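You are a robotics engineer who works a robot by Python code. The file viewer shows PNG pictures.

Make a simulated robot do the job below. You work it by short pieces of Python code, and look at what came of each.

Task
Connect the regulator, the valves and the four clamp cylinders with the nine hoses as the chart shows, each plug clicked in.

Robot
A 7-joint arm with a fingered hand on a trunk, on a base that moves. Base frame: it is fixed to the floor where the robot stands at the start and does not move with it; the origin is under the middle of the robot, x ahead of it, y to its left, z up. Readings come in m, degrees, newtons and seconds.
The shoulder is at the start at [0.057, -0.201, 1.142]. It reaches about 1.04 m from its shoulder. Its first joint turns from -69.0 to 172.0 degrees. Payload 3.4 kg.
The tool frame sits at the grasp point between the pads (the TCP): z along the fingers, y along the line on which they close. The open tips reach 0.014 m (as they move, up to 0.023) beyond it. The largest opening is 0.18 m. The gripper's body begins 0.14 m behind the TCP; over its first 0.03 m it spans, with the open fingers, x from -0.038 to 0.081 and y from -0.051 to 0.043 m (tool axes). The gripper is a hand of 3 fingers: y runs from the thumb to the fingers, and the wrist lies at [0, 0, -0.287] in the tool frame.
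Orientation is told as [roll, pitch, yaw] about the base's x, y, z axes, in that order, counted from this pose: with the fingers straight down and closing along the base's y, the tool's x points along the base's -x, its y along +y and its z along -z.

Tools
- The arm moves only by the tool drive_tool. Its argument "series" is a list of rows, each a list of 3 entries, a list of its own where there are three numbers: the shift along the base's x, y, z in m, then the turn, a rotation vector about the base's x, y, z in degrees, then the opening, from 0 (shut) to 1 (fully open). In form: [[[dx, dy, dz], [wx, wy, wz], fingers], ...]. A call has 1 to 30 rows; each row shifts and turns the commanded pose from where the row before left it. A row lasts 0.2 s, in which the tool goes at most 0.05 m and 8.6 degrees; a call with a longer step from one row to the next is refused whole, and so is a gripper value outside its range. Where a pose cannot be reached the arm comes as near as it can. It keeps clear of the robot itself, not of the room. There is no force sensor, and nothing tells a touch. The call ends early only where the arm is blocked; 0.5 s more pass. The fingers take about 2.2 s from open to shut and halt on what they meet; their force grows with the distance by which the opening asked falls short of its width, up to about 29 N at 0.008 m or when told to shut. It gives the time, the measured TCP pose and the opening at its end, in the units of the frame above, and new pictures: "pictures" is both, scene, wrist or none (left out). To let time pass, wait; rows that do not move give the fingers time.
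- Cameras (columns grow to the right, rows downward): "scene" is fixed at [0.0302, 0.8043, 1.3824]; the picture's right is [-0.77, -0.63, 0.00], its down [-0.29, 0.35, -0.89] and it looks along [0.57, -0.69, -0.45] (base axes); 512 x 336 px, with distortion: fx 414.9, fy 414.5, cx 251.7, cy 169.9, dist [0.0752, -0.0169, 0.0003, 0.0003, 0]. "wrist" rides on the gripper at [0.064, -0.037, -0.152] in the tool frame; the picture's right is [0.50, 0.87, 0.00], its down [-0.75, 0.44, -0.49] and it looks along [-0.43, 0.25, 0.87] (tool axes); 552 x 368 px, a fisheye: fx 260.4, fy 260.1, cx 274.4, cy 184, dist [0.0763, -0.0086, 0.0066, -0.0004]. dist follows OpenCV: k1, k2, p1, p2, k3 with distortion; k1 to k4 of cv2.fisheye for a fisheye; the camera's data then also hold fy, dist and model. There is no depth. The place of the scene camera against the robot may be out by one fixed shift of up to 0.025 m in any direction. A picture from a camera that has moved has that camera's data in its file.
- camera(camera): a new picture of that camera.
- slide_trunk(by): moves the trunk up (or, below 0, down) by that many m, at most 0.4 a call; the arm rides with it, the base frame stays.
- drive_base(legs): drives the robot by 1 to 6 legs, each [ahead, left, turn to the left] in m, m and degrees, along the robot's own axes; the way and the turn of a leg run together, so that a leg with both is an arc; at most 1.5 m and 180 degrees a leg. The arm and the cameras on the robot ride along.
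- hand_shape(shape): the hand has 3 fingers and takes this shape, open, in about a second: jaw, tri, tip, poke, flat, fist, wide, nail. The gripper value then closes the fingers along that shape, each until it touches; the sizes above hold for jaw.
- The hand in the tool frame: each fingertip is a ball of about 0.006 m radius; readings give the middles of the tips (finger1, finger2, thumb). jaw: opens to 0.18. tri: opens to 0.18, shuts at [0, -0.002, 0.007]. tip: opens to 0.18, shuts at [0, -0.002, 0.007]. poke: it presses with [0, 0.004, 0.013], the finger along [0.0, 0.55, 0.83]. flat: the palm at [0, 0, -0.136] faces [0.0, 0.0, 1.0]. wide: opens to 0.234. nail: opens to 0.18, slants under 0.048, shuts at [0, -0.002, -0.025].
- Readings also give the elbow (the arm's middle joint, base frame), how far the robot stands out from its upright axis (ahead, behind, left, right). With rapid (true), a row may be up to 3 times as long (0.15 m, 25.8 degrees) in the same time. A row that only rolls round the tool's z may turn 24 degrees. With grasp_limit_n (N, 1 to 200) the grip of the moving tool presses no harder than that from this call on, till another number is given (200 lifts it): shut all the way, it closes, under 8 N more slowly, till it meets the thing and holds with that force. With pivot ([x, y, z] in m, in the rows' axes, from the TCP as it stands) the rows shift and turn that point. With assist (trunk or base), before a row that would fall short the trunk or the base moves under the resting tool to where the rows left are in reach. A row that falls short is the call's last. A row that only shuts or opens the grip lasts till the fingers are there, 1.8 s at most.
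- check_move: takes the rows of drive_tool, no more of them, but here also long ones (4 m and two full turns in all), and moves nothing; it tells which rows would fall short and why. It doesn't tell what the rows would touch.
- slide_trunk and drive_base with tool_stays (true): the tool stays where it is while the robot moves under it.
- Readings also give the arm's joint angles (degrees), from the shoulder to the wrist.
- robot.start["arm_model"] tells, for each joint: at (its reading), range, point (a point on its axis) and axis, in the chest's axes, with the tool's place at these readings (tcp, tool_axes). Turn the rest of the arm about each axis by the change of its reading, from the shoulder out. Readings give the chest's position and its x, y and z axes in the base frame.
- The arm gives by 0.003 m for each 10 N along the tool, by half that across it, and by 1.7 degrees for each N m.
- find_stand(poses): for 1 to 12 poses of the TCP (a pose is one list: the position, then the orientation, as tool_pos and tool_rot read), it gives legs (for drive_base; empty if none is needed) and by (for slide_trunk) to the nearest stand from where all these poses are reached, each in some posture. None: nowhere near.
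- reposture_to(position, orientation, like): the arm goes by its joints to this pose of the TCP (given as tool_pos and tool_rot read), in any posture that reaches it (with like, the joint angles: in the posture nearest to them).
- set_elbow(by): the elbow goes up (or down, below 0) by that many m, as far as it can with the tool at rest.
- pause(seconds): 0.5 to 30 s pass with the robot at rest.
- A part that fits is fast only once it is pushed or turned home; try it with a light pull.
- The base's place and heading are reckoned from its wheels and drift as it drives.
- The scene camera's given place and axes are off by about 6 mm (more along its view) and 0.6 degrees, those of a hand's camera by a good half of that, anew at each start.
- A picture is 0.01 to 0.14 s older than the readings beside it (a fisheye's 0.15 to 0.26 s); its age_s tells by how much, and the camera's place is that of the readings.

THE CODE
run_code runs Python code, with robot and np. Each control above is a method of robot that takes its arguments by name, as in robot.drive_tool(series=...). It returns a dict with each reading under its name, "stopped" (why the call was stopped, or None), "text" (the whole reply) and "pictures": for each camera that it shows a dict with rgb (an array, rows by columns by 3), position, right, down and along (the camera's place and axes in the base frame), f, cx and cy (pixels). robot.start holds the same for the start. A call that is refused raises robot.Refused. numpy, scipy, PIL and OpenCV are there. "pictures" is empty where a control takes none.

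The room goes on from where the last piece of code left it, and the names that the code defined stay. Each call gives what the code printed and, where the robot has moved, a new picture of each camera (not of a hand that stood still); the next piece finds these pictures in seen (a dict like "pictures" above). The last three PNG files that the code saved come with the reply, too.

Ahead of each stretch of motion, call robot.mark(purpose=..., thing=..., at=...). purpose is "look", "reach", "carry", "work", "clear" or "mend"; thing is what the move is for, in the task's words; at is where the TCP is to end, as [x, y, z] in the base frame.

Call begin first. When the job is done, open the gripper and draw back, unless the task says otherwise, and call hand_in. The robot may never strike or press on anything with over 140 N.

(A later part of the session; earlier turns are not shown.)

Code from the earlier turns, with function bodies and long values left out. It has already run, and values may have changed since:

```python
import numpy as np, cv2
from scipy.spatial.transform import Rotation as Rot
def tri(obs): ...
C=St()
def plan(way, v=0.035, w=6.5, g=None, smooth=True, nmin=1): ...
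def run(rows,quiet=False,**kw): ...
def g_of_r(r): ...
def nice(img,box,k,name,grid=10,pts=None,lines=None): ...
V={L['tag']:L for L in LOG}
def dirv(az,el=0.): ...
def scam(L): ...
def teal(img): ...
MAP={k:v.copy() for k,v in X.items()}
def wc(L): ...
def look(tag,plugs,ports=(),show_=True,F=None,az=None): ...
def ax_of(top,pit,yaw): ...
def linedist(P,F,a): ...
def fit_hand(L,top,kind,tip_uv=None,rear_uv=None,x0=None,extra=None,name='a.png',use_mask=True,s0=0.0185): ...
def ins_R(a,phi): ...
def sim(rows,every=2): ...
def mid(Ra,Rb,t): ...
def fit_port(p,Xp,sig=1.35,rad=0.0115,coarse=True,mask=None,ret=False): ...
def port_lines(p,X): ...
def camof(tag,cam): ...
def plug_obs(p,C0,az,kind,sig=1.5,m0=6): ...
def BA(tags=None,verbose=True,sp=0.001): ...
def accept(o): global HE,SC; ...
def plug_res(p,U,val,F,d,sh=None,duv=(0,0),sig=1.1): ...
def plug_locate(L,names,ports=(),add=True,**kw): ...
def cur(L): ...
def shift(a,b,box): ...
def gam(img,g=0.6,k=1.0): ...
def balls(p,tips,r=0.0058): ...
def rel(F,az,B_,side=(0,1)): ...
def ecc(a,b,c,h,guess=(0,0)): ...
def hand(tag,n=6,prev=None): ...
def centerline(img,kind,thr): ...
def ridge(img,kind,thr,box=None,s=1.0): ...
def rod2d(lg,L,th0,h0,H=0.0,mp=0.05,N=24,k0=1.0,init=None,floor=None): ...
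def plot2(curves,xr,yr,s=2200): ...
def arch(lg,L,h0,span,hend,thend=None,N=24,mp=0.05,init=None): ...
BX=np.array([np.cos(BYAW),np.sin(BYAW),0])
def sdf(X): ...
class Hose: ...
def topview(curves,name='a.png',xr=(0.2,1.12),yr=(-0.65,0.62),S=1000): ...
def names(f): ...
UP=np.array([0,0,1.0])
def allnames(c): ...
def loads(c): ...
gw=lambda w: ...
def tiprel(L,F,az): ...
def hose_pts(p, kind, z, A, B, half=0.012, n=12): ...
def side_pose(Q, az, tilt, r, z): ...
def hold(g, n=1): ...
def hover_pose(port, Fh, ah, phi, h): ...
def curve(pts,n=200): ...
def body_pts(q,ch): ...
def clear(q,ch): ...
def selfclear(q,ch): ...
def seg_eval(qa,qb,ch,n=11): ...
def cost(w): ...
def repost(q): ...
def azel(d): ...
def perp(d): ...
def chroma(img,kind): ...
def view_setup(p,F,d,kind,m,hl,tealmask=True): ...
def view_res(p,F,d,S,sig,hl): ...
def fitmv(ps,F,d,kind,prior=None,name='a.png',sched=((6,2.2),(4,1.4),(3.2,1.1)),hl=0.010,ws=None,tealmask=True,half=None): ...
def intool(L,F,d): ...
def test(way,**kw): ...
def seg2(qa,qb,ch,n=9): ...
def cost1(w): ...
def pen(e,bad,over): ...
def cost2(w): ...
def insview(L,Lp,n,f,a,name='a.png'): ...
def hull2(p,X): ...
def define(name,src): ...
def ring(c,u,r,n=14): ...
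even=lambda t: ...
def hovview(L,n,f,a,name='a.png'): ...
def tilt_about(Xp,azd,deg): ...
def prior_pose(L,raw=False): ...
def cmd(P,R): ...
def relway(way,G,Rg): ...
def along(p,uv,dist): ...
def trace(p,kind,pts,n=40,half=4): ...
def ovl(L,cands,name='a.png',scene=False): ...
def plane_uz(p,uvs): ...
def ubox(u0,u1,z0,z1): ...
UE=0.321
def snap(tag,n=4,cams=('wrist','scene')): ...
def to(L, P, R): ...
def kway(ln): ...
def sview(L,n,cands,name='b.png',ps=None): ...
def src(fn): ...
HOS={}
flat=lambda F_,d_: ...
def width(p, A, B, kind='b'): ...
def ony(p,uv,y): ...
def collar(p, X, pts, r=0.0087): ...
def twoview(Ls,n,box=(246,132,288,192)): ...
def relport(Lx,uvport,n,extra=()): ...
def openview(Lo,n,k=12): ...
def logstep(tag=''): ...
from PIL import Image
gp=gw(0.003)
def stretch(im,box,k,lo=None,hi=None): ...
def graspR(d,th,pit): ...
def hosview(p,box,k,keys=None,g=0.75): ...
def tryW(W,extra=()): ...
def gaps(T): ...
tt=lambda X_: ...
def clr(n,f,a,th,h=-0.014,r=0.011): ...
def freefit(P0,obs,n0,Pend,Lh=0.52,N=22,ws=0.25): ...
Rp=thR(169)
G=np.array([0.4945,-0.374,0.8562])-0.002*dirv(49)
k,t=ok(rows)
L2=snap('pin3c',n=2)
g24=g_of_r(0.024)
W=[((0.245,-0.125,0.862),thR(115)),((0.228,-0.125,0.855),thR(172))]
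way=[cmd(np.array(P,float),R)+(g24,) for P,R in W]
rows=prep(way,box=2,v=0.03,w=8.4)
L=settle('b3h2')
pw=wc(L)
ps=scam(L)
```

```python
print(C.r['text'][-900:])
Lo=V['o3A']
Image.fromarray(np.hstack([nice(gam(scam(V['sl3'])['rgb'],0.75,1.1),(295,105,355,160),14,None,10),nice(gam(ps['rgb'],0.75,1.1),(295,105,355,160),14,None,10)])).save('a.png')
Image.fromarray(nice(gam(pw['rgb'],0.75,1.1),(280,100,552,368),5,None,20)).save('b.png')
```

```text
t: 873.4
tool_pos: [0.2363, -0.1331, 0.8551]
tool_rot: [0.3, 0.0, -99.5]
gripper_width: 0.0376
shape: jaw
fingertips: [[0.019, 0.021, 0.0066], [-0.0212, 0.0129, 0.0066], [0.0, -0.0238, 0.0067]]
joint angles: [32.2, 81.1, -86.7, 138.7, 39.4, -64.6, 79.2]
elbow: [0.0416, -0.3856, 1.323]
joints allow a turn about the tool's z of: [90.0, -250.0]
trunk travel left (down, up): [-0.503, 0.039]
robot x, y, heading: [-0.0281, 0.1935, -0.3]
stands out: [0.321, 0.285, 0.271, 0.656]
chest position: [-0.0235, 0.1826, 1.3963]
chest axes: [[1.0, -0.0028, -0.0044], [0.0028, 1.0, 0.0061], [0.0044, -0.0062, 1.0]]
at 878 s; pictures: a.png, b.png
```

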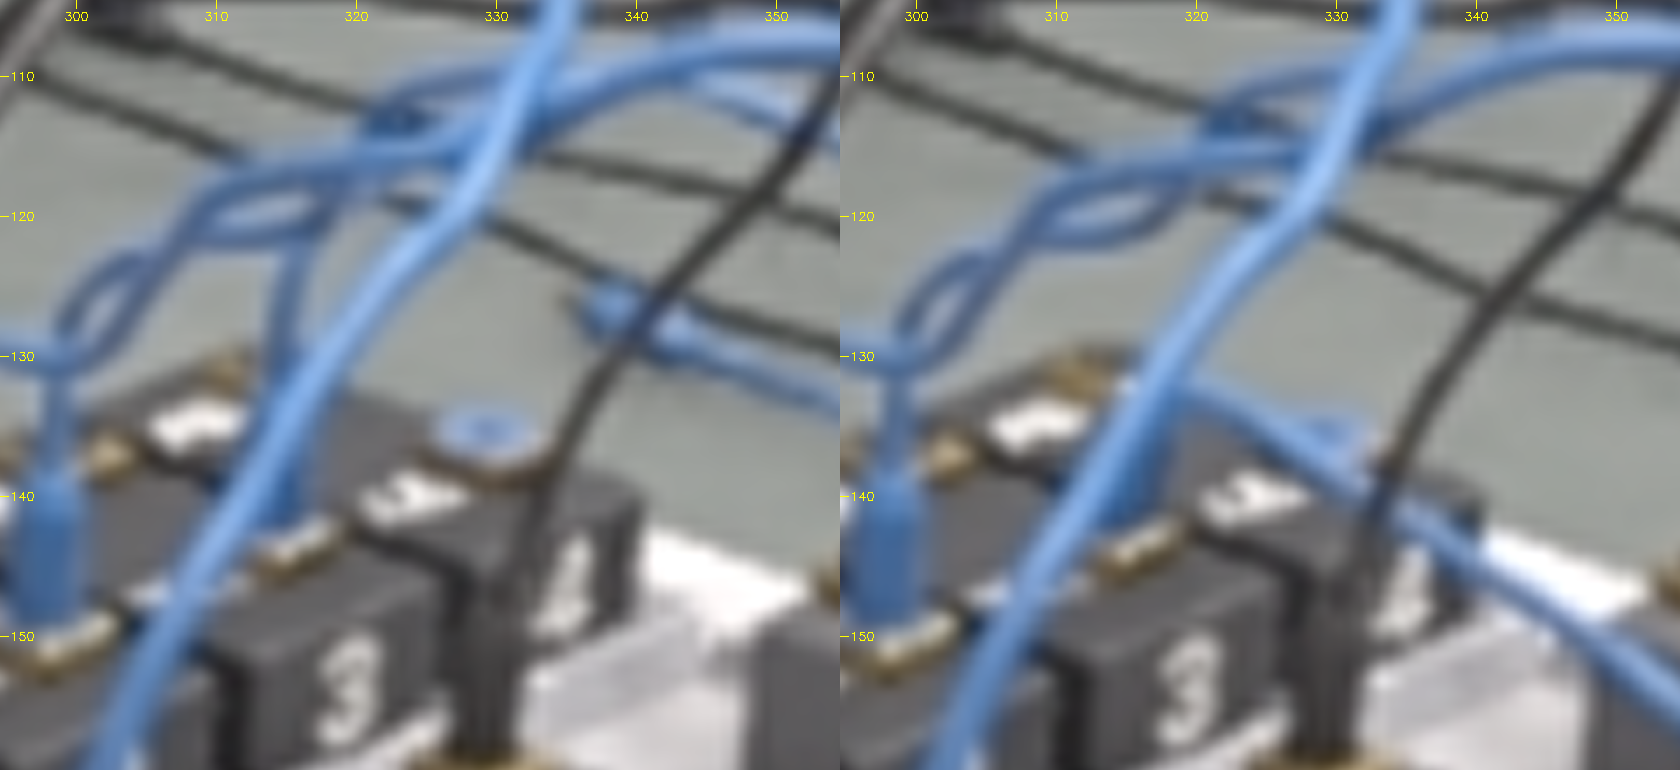

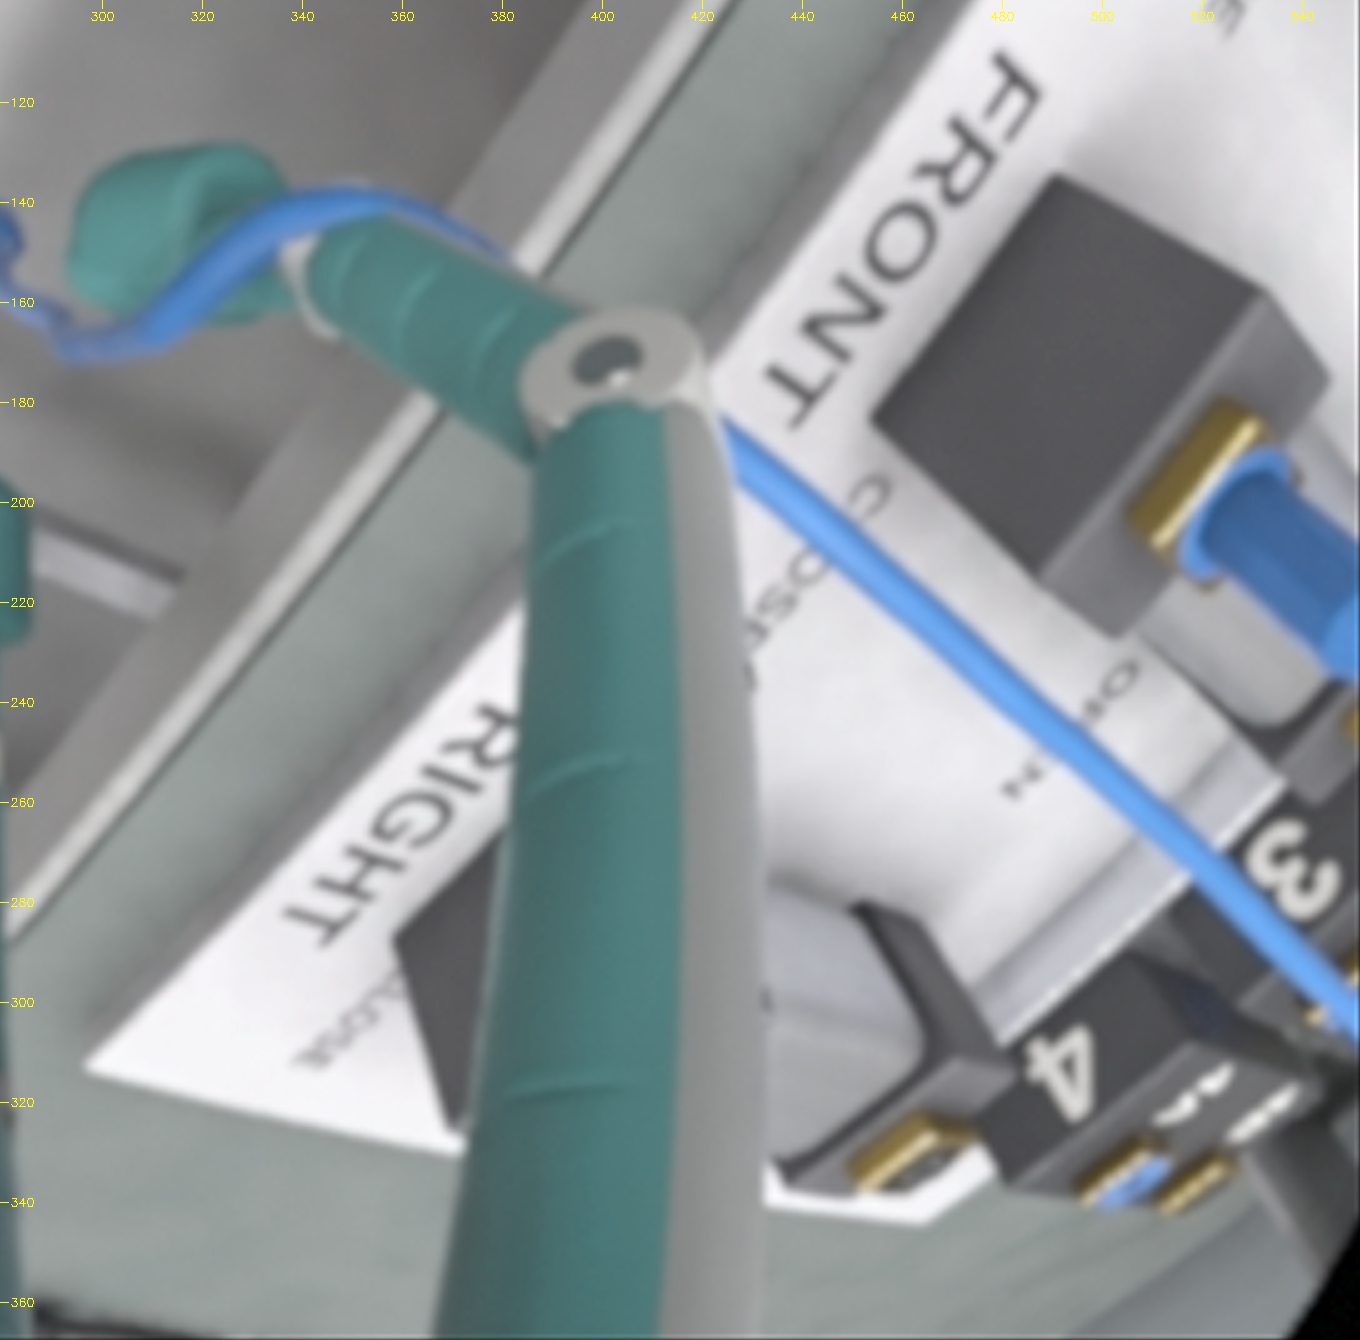

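```python
W=[((0.246,-0.127,0.86),thR(160)),((0.256,-0.125,0.864),thR(130)),((0.260,-0.123,0.866),thR(92))]
way=[cmd(np.array(P,float),R)+(g24,) for P,R in W]; rows=prep(way,box=2,v=0.02,w=8.4); assert ok(rows)[0]
robot.mark(purpose='mend',thing='free end of the blue hose for RIGHT CLOSE',at=way[-1][0].round(3).tolist())
run(rows); L=still('unw',n=2); pw=wc(L); ps=scam(L); print(spiral())
Image.fromarray(np.hstack([nice(gam(pw['rgb'],0.75,1.1),(200,40,420,300),4,None,10),nice(gam(ps['rgb'],0.75,1.1),(370,160,470,290),8,None,10)])).save('a.png')
```

```text
12 every row is in reach
fingertips at the last pose, as now bent (base frame): [[0.279, -0.14, 0.856], [0.237, -0.142, 0.856], [0.257, -0.105, 0.856]]
hose  [115 110  98  87  82  79  79  82  86  92  99 105 107]
solid [52 48 39 31 27 24 22 20 19 19 19 20 20]
body  [110 108 102  94  81  69  58  48  42  37  34  34  35]
t 881.3 stopped None pos [0.2578, -0.1282, 0.8619] rot [0.0, -0.3, -178.0] w 0.0377 | err mm [-1.4  0.5 -2.9] deg [-0.01  0.3  -0.09]
   q [33.0, 78.7, -82.0, 137.2, 45.2, -67.9, 154.9] elbow [0.0522, -0.38, 1.3083] tip r [25.6 24.8 23.8] z [7.3 6.6 6.7]
still moving
tips r [25.6 24.8 23.8] az off [ 1. -1.  0.]
at 883 s; pictures: scene, wrist, a.png
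```

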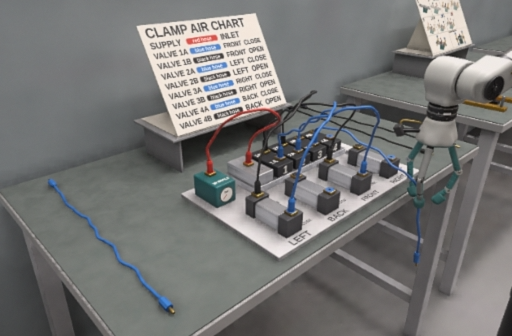

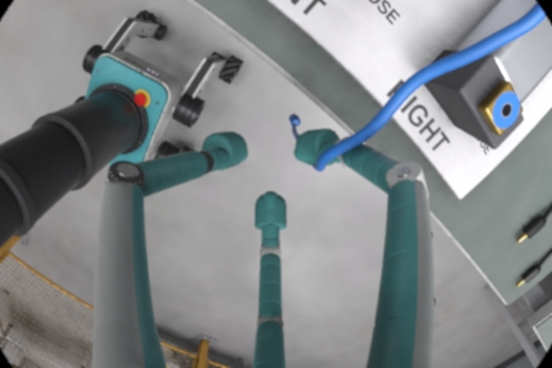

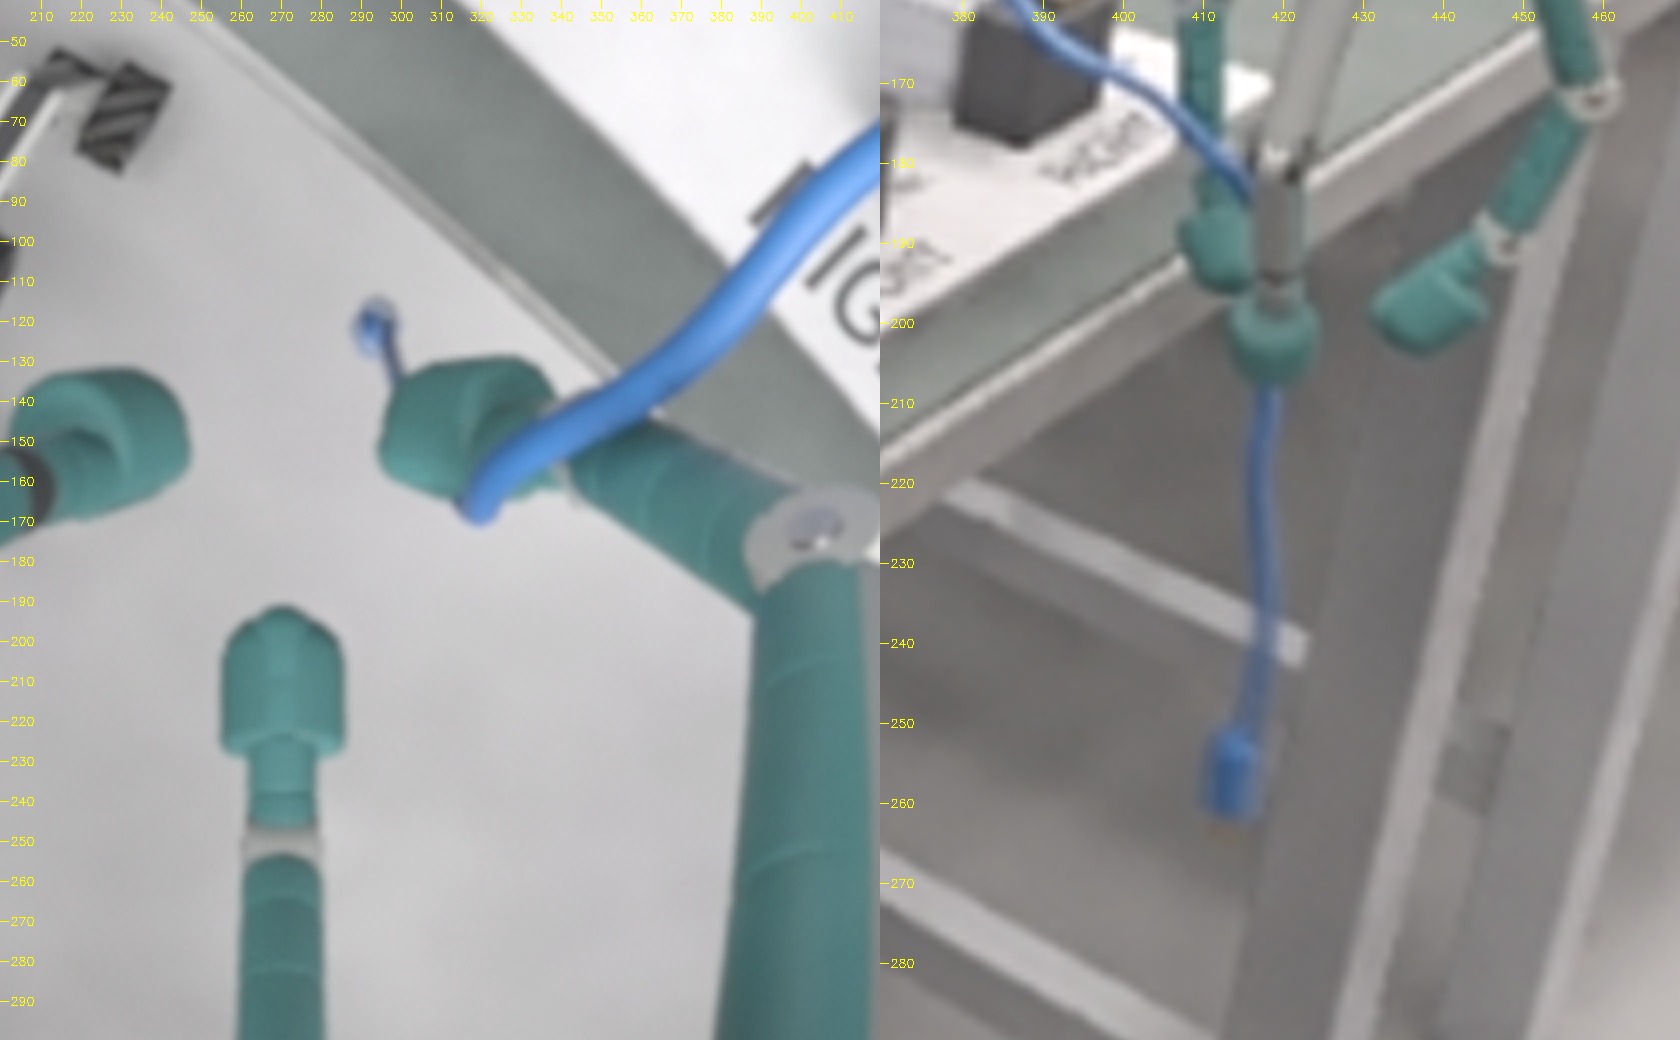

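```python
g7=g_of_r(0.075); print(g7)
Pn=np.array([0.302,-0.138,0.864])-0.075*dirv(-27)
way=[cmd(Pn+UP*0.004,thR(93))+(g7,)]
P1,R1=way[0][:2]; k=7
rows=[[((P1-C.cp)/k).tolist(),(np.degrees(Rot.from_matrix(R1@C.cR.T).as_rotvec())/k).tolist(),g24+(g7-g24)*min(1,(i+1.5)/k)] for i in range(k)]
k_,t=ok(rows); print(k_,t[:300]); assert k_
run(rows+hold(g7,1)); L=still('unw2',n=2,tries=3); pw=wc(L); ps=scam(L); print(spiral())
Image.fromarray(np.hstack([nice(gam(pw['rgb'],0.75,1.1),(260,0,552,260),4,None,20),nice(gam(ps['rgb'],0.75,1.1),(370,160,460,290),8,None,10)])).save('a.png')
```

```text
0.7666666666666666
True every row is in reach
fingertips at the last pose, as now bent (base frame): [[0.255, -0.122, 0.858], [0.212, -0.123, 0.858], [0.231, -0.086, 0.858]]
t 885.3 stopped None pos [0.2331, -0.1104, 0.8657] rot [0.2, -0.2, -176.9] w 0.1378 | err mm [-1.3 -0.7 -1.1] deg [-0.21  0.19  0.01]
   q [30.5, 78.7, -83.4, 141.0, 40.0, -69.4, 158.3] elbow [0.0462, -0.3784, 1.3053] tip r [78.7 74.8 74.3] z [6.4 7.4 7.4]
still moving
tips r [78.7 74.8 74.3] az off [-0.  0. -0.]
at 887 s; pictures: scene, wrist, a.png
```

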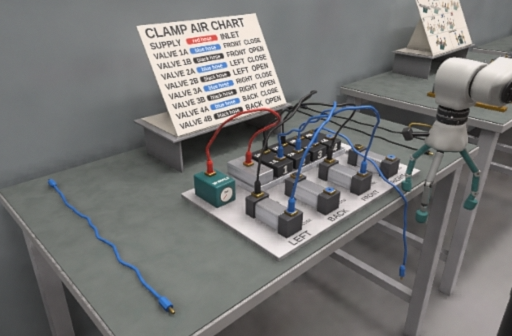

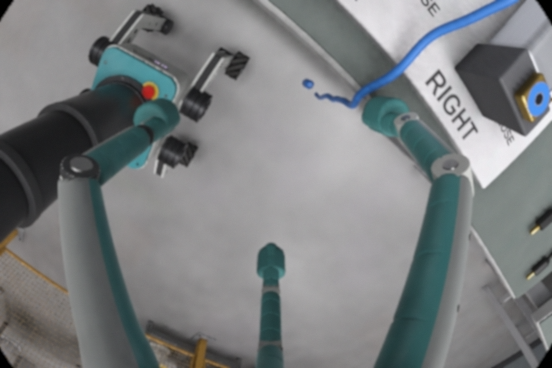

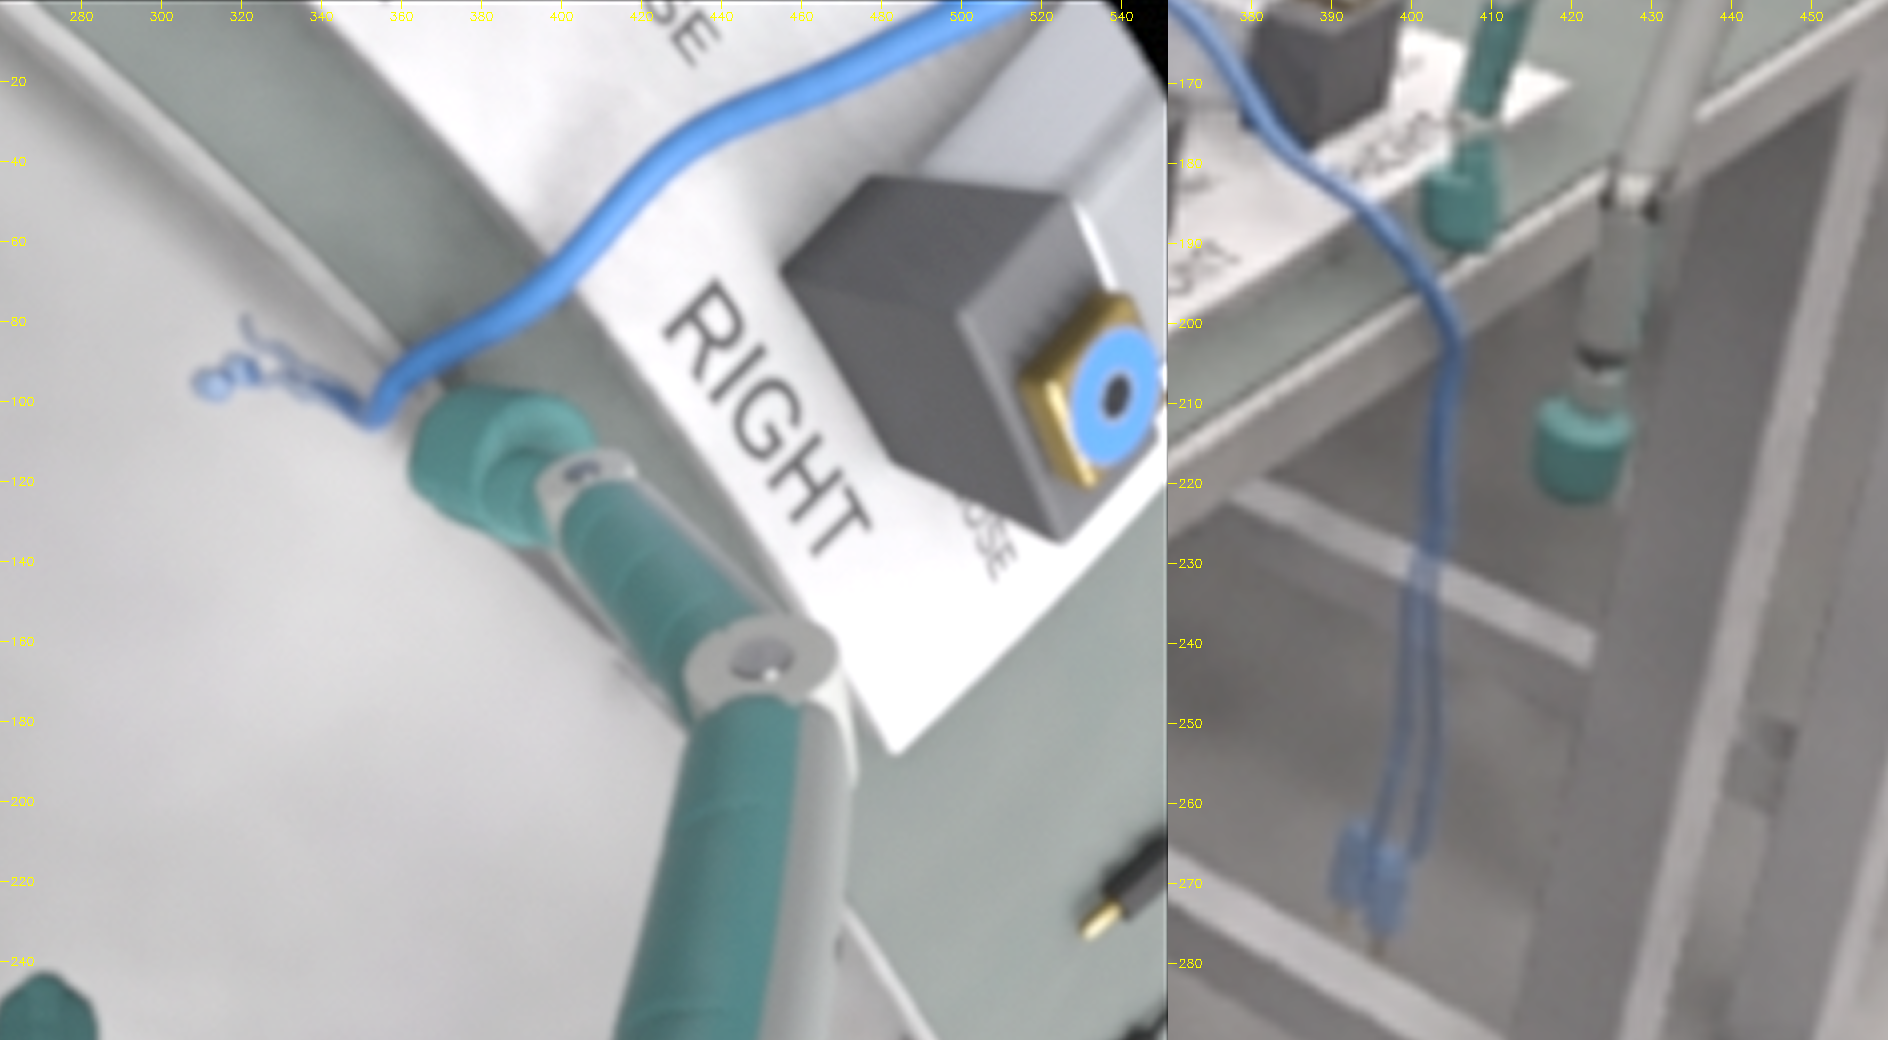

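```python
def calm(tag,box=(slice(40,300),slice(180,420)),n=4,tries=6,thr=0.14):
    for k in range(tries):
        W_=[cv2.GaussianBlur(robot.camera(camera='wrist')['pictures']['wrist']['rgb'].astype(np.float32),(0,0),1.0) for i in range(4)]; W_=[w/w.mean() for w in W_]
        d_=max(np.abs(W_[i]-W_[0])[box].max() for i in (1,2,3))
        if d_<thr: break
        robot.pause(seconds=3.0)
    print('calm',k,round(float(d_),2)); return still(tag,n=n)
L=calm('b3h3'); pw=wc(L); ps=scam(L)
Image.fromarray(np.hstack([nice(gam(pw['rgb'],0.75,1.1),(290,50,420,130),8,None,10)[:640],nice(gam(ps['rgb'],0.75,1.1),(370,160,460,290),8,None,10)[400:1040]])).save('a.png')
Image.fromarray(nice(gam(ps['rgb'],0.75,1.1),(290,110,430,290),6,None,10)).save('b.png')
```

```text
calm 0 0.02
at 889 s; pictures: a.png, b.png
```

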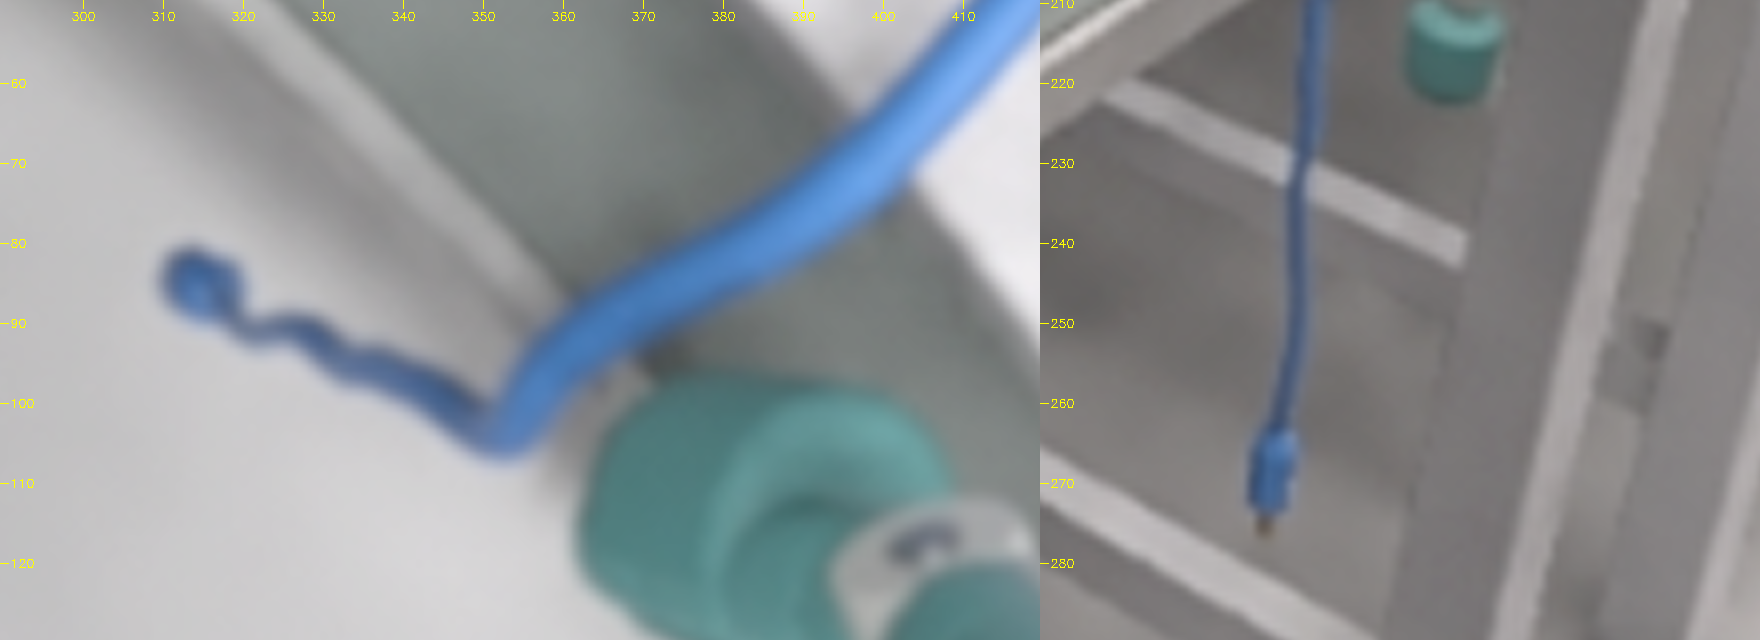

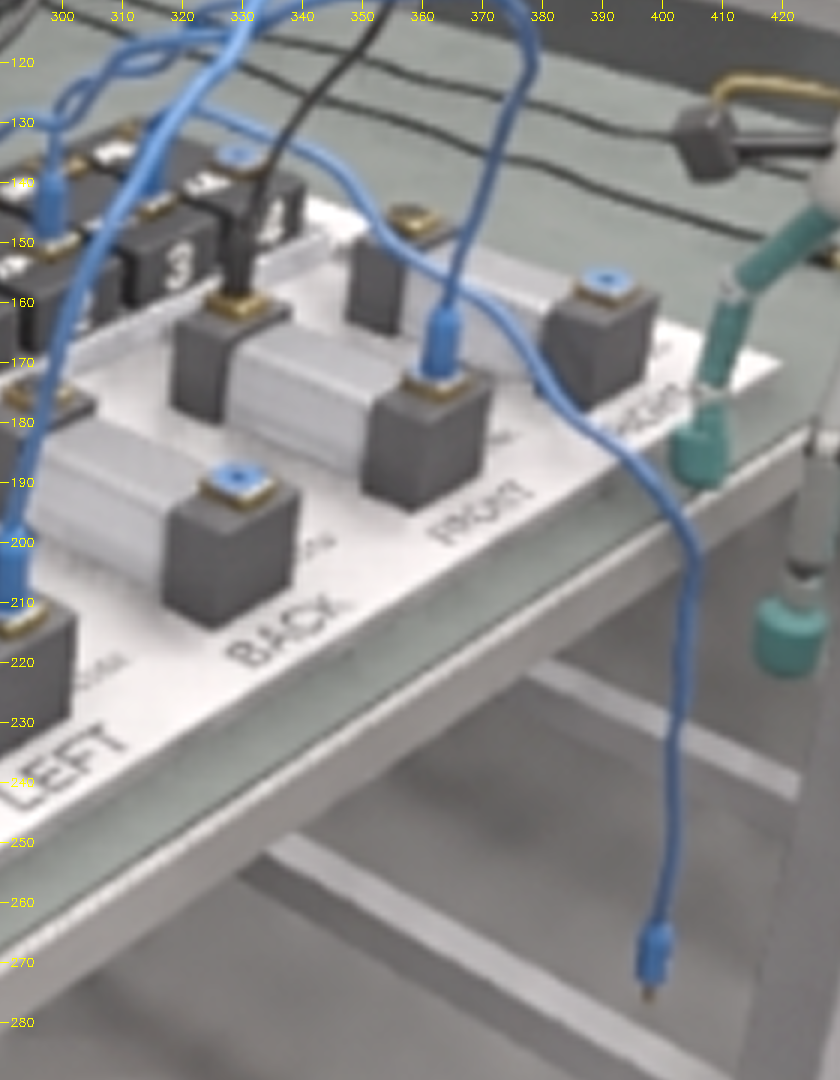

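```python
F0,r1=tri([(pw,(313.3,83.8)),(ps,(398.3,273.5))]); Rr,r2=tri([(pw,(316,86.8)),(ps,(399.3,263.3))]); print(F0,r1,Rr,r2,azel(F0-Rr),F0@BX-UE)
Ew=[(321,91),(327,90.5),(333,95),(340,97.5),(347,102),(352,104),(358,94),(368,87),(385,80),(400,65),(415,46),(432,33),(470,18),(505,3)]
Es=[(399.3,263),(401.5,255),(402.3,246),(402,235),(403.5,225),(404,212),(405.3,203),(402,196),(395,187),(386,180),(380,172),(374,162),(365,157),(355,150),(348,140),(342,135),(332,131),(323,127)]
B=match3(pw,Ew,ps,Es); print(B.round(3)); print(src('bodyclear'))
```

```text
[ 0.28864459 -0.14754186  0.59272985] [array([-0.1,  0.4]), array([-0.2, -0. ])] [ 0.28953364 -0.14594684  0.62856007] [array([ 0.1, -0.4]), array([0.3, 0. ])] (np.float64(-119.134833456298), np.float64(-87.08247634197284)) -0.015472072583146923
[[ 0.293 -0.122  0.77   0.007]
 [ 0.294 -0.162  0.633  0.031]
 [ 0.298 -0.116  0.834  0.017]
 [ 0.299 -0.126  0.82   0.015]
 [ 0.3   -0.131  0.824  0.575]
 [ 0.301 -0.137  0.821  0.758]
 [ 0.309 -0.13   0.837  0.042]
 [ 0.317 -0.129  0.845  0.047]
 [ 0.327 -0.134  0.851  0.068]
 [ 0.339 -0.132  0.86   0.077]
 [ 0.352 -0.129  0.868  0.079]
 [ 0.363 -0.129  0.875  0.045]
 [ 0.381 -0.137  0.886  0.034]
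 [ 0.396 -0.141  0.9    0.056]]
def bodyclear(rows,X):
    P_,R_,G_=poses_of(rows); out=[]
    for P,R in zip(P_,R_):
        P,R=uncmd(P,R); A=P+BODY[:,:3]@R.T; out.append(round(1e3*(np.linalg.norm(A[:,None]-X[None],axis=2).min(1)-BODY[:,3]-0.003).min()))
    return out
at 889 s; pictures: none, as the robot has not moved
```

```python
print(BODY.round(3).tolist())
F,d=fit2([pw,ps],F0+UP*0.003,F0-Rr,'b',off=[0.02,0.6],ws=[1,0.7]); print(F@BX-UE)
Hb=np.array([F-d*0.029,[0.291,-0.146,0.66],[0.293,-0.143,0.72],[0.296,-0.14,0.78],[0.299,-0.136,0.822],[0.309,-0.131,0.842],[0.327,-0.134,0.853],[0.352,-0.129,0.868],[0.396,-0.141,0.9],[0.48,-0.14,0.93],[0.56,-0.139,0.955],MAP['3A']+UP*0.029]); HOS['B']=Hb
def bodysolid(rows):
    P_,R_,G_=poses_of(rows); out=[]
    for P,R in zip(P_,R_):
        P,R=uncmd(P,R); Bd=np.vstack([BODY,[0,0,-0.287,0.068]]); A=P+Bd[:,:3]@R.T; dd=sdf(A); dd=dd[0] if isinstance(dd,tuple) else dd; out.append(round(1e3*(dd-Bd[:,3]).min()))
    return np.array(out)
Image.fromarray(np.hstack([hosview(pw,(290,0,552,200),3,keys=['B']),hosview(ps,(290,110,430,290),4,keys=['B'])[:600]])).save('b.png')
```

```text
[[0.0, 0.0, -0.16, 0.052], [0.0, 0.0, -0.21, 0.052], [0.0, 0.0, -0.27, 0.055], [0.064, -0.037, -0.165, 0.028]]
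F [ 0.2885 -0.1481  0.5984] az,el [-171.6  -86.5] sd [0.5 0.9 3.2] [3.5 2.3] rad/off [ 0.02 -0.    0.    0.02 -0.17  0.01] cost 4
-0.015554522501017354
at 889 s; pictures: a.png, b.png
```

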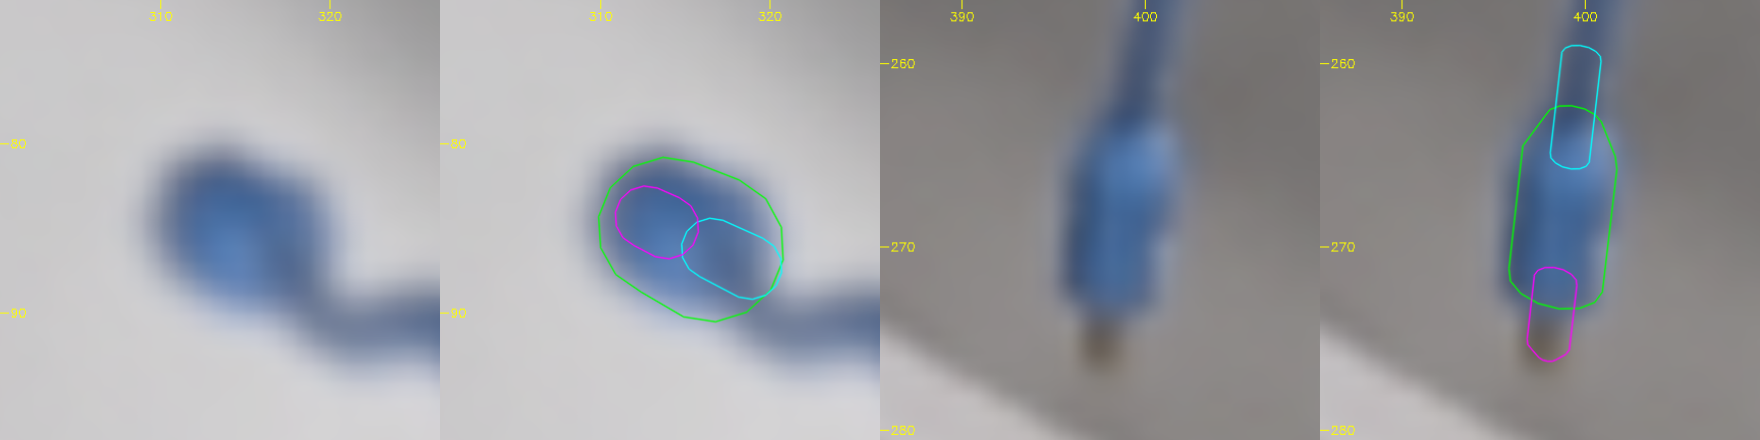

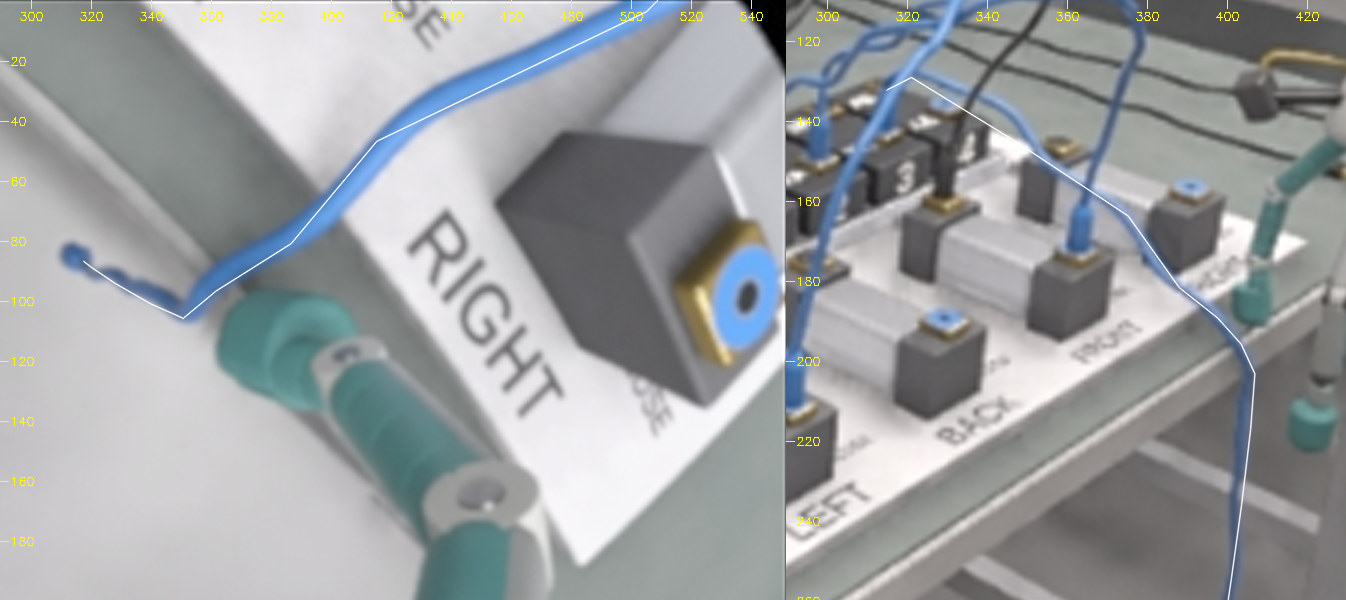

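```python
Rg=graspR(d,173,20); Pg=encl_pose(F,d,Rg,0.0145); print(Pg,azel(Rg[:,2]))
P0_,R0_=uncmd(C.cp,C.cR)
W=[(P0_+[-0.006,-0.012,0.004],thR(110)),((0.222,-0.135,0.845),thR(145)),((0.228,-0.14,0.77),thR(170,-8,6)),((0.255,-0.143,0.70),thR(173,-8,14)),(Pg-Rg[:,2]*0.05,Rg)]
gs=[g_of_r(r) for r in (0.055,0.03,0.026,0.026,0.026)]
way=[cmd(np.array(P,float),R)+(g,) for (P,R),g in zip(W,gs)]
rows=prep(way+[cmd(Pg,Rg)+(g_of_r(0.022),)],box=3,v=0.028,w=8.0); print(bodysolid(rows))
```

```text
[ 0.28754324 -0.14764403  0.61906045] (np.float64(-10.154149551259671), np.float64(-73.38606224161221))
19 every row is in reach
fingertips at the last pose, as now bent (base frame): [[0.331, -0.094, 0.618], [0.314, -0.223, 0.621], [0.215, -0.146, 0.588]]
hose  [11 11 13 17 21 23 25 29 32 33 34 36 34 28 20 14 10 11 12 14]
solid [10 11 13 17 22 24 25 27 26 27 31 34 34 32 34 37 41 47 53 56]
body  [ 43  44  47  53  62  71  83  95 109 114  98  82  66  51  36  22  12   4   0  -2]
[125 126 129 134 139 137 133 130 125 112  95  78  62  47  35  28  20  17  19  20]
at 889 s; pictures: scene, wrist
```

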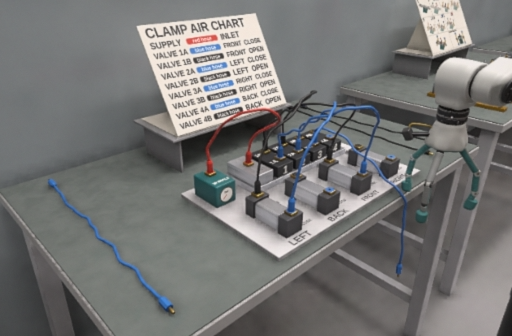

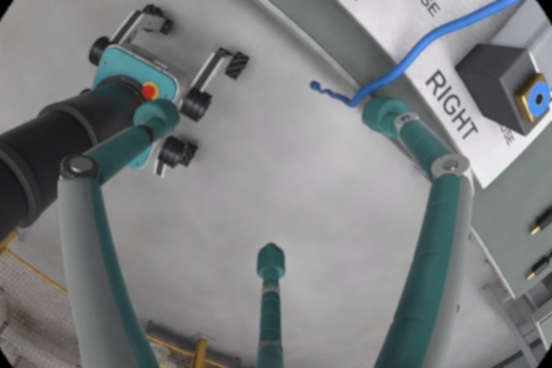

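```python
rows=plan2(way,box=3,v=0.028,w=8.0); assert ok(rows)[0]
robot.mark(purpose='reach',thing='blue plug for RIGHT CLOSE',at=cmd(Pg,Rg)[0].round(3).tolist())
run(rows); L=calm('b3h4'); pw=wc(L); ps2=scam2(L)
F,d=fit2([pw,ps2],F,d,'b',off=[0.02,0.6],ws=[1,0.5],sched=((8,3),(6,2.2),(4,1.4),(2.8,0.95)),prior=lambda F_,d_:(F_-F)/0.006); intool(L,F,d)
```

```text
t 893.2 stopped None pos [0.2728, -0.1494, 0.6635] rot [16.6, -1.2, -97.1] w 0.0405 | err mm [ 0.1  1.4 -2.3] deg [-0.26  0.02 -0.19]
   q [19.2, 63.0, -94.1, 103.6, -1.2, -43.9, 99.0] elbow [0.0535, -0.3384, 1.2061] tip r [26.2 26.6 28.1] z [7.1 7.  7. ]
calm 0 0.02
cap shift [-0.57 -1.35] rms 0.24
F [ 0.2872 -0.146   0.5967] az,el [-163.   -87.2] sd [0.7 0.7 1.6] [1.4 1.6] rad/off [0.07 0.   0.   0.   0.09 0.23] cost 8
in tool: s 65.4 off [ 0.7 15.8] alpha 19.2 dir -90
at 893 s; pictures: scene, wrist, a.png
```

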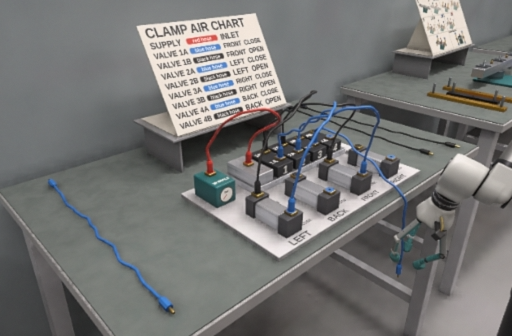

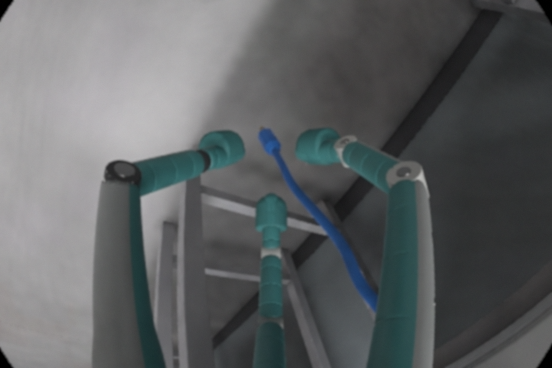

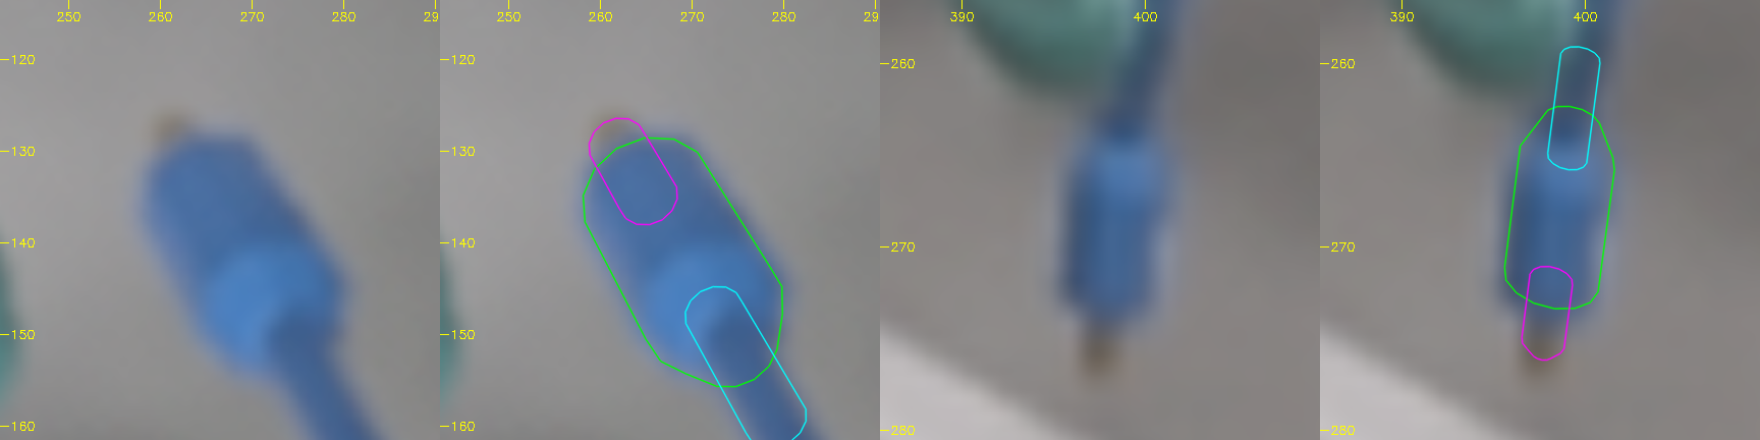

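```python
Pt,Rt=cur(L); Pg=encl_pose(F,d,Rt,0.0135)
way=[to(L,Pg-Rt[:,2]*0.02,Rt)+(g_of_r(0.023),),to(L,Pg,Rt)+(g_of_r(0.021),)]
rows=plan2(way,box=2,v=0.018); assert ok(rows)[0]; print(bodysolid(rows))
run(rows+hold(g_of_r(0.021),1)); L2=calm('reach',n=3); pw=wc(L2); ps2=scam2(L2)
F2,d2=fit2([pw,ps2],F,d,'b',off=[0.02,0.6],ws=[1,0.5],sched=((6,2.2),(4,1.4),(2.8,0.95)),prior=lambda F_,d_:(F_-F)/0.003); intool(L2,F2,d2)
```

```text
[23 22 19 19 21 22]
t 894.5 stopped None pos [0.2815, -0.1518, 0.6164] rot [16.7, -1.2, -97.0] w 0.0308 | err mm [-3.4  1.  -1.4] deg [-0.27 -0.08 -0.08]
   q [17.7, 57.1, -92.8, 92.8, -1.8, -39.1, 99.1] elbow [0.0586, -0.3183, 1.1723] tip r [21.7 22.  22. ] z [6.9 7.3 7.2]
calm 1 0.03
cap shift [-0.93 -1.17] rms 0.21
F [ 0.2862 -0.1471  0.5972] az,el [155.5 -83.4] sd [0.5 0.6 1. ] [1. 1.] rad/off [0.07 0.   0.   0.01 0.17 0.14] cost 21
in tool: s 13.1 off [-0.6  1.6] alpha 23.2 dir -82
at 898 s; pictures: scene, wrist, a.png
```

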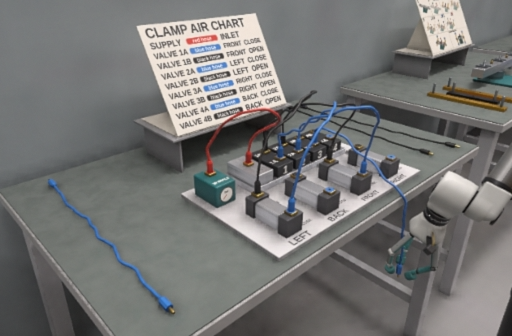

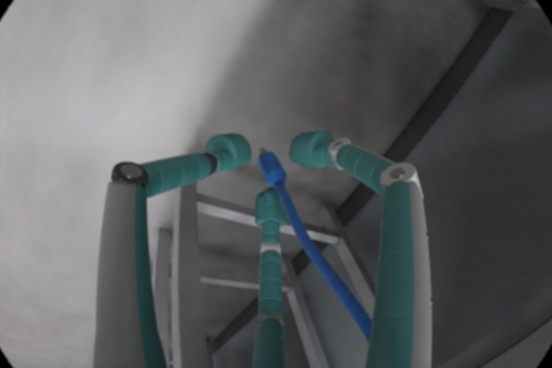

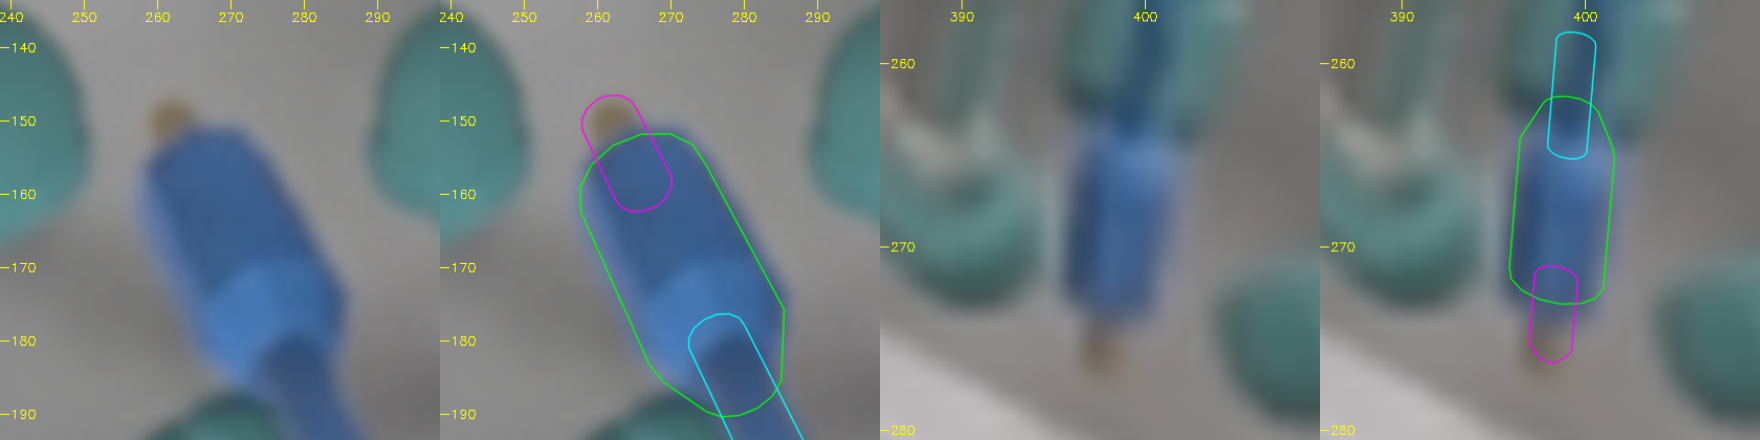

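```python
L3=light(pit=20)
```

```text
t 900.5 stopped None pos [0.2816, -0.1522, 0.6165] rot [16.7, -1.2, -97.1] w 0.0127 | err mm [-3.3  0.6 -1.3] deg [-0.27 -0.08 -0.18]
   q [17.7, 57.1, -92.8, 92.8, -1.8, -39.1, 99.1] elbow [0.0586, -0.3183, 1.1723] tip r [12.3 11.3 11.6] z [7.4 6.3 6.4]
tips r [12.3 11.3 11.6] az off [-4.  1.  0.]
at 900 s; pictures: scene, wrist, a.png
```

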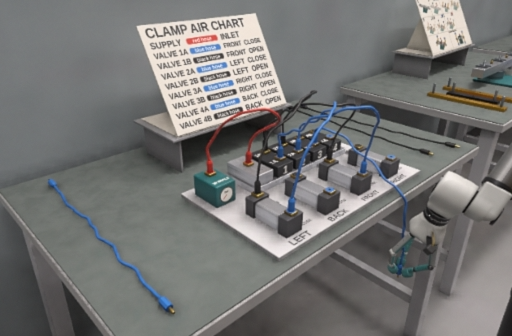

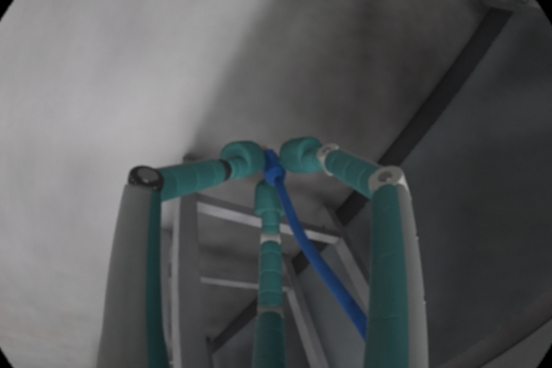

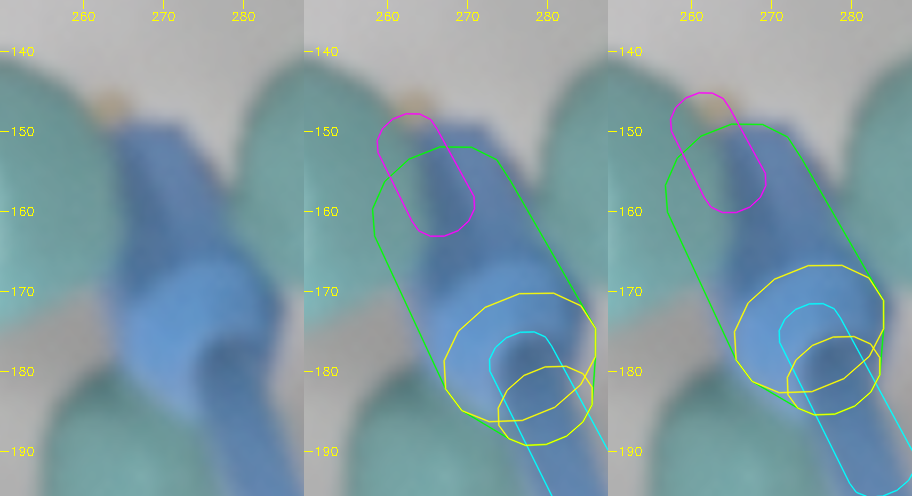

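```python
f,a=fa2(L3,15,17.5,0); HOS.pop('B',None)
for the in (185,195,205): print(the,clr('RC',f,a,the),clr('RC',f,a,the,h=0.028))
the=196
W=[((0.256,-0.151,0.665),thR(173,-8,13)),((0.232,-0.16,0.775),thR(176,-8,6)),((0.238,-0.178,0.885),thR(182,0,2)),((0.28,-0.195,0.975),thR(189,8,3)),((0.342,-0.198,0.998),thR(194,12,11)),hov('RC',f,a,the)]
way=[cmd(np.array(P,float),R)+(0,) for P,R in W]
rows=prep(way,box=3,v=0.032); print(bodysolid(rows)); print(tryW(W,[hov('RC',f,a,the,h=-0.024)]))
```

```text
185 {} {}
195 {} {}
205 {} {}
19 every row is in reach
fingertips at the last pose, as now bent (base frame): [[0.377, -0.186, 0.964], [0.383, -0.207, 0.964], [0.364, -0.202, 0.959]]
hose  [214 212 206 195 183 171 163 156 148 141 135 129 124 121 118 115 109 104  99  97]
solid [57 55 50 46 42 36 35 35 37 39 49 58 73 89 86 83 75 66 58 55]
body  [149 149 150 150 150 147 145 144 141 140 140 140 141 146 151 154 152 145 139 137]
[ 22  21  21  24  29  36  51  70  92 114 128 143 159 177 190 200 196 186 176 172]
every row is in reach fingertips at the last pose, as now bent (base frame): [[0.377, -0.186, 0.912], [0.383, -0.207, 0.912], [0.364, -0.202, 0.907]]
at 900 s; pictures: scene, wrist
```

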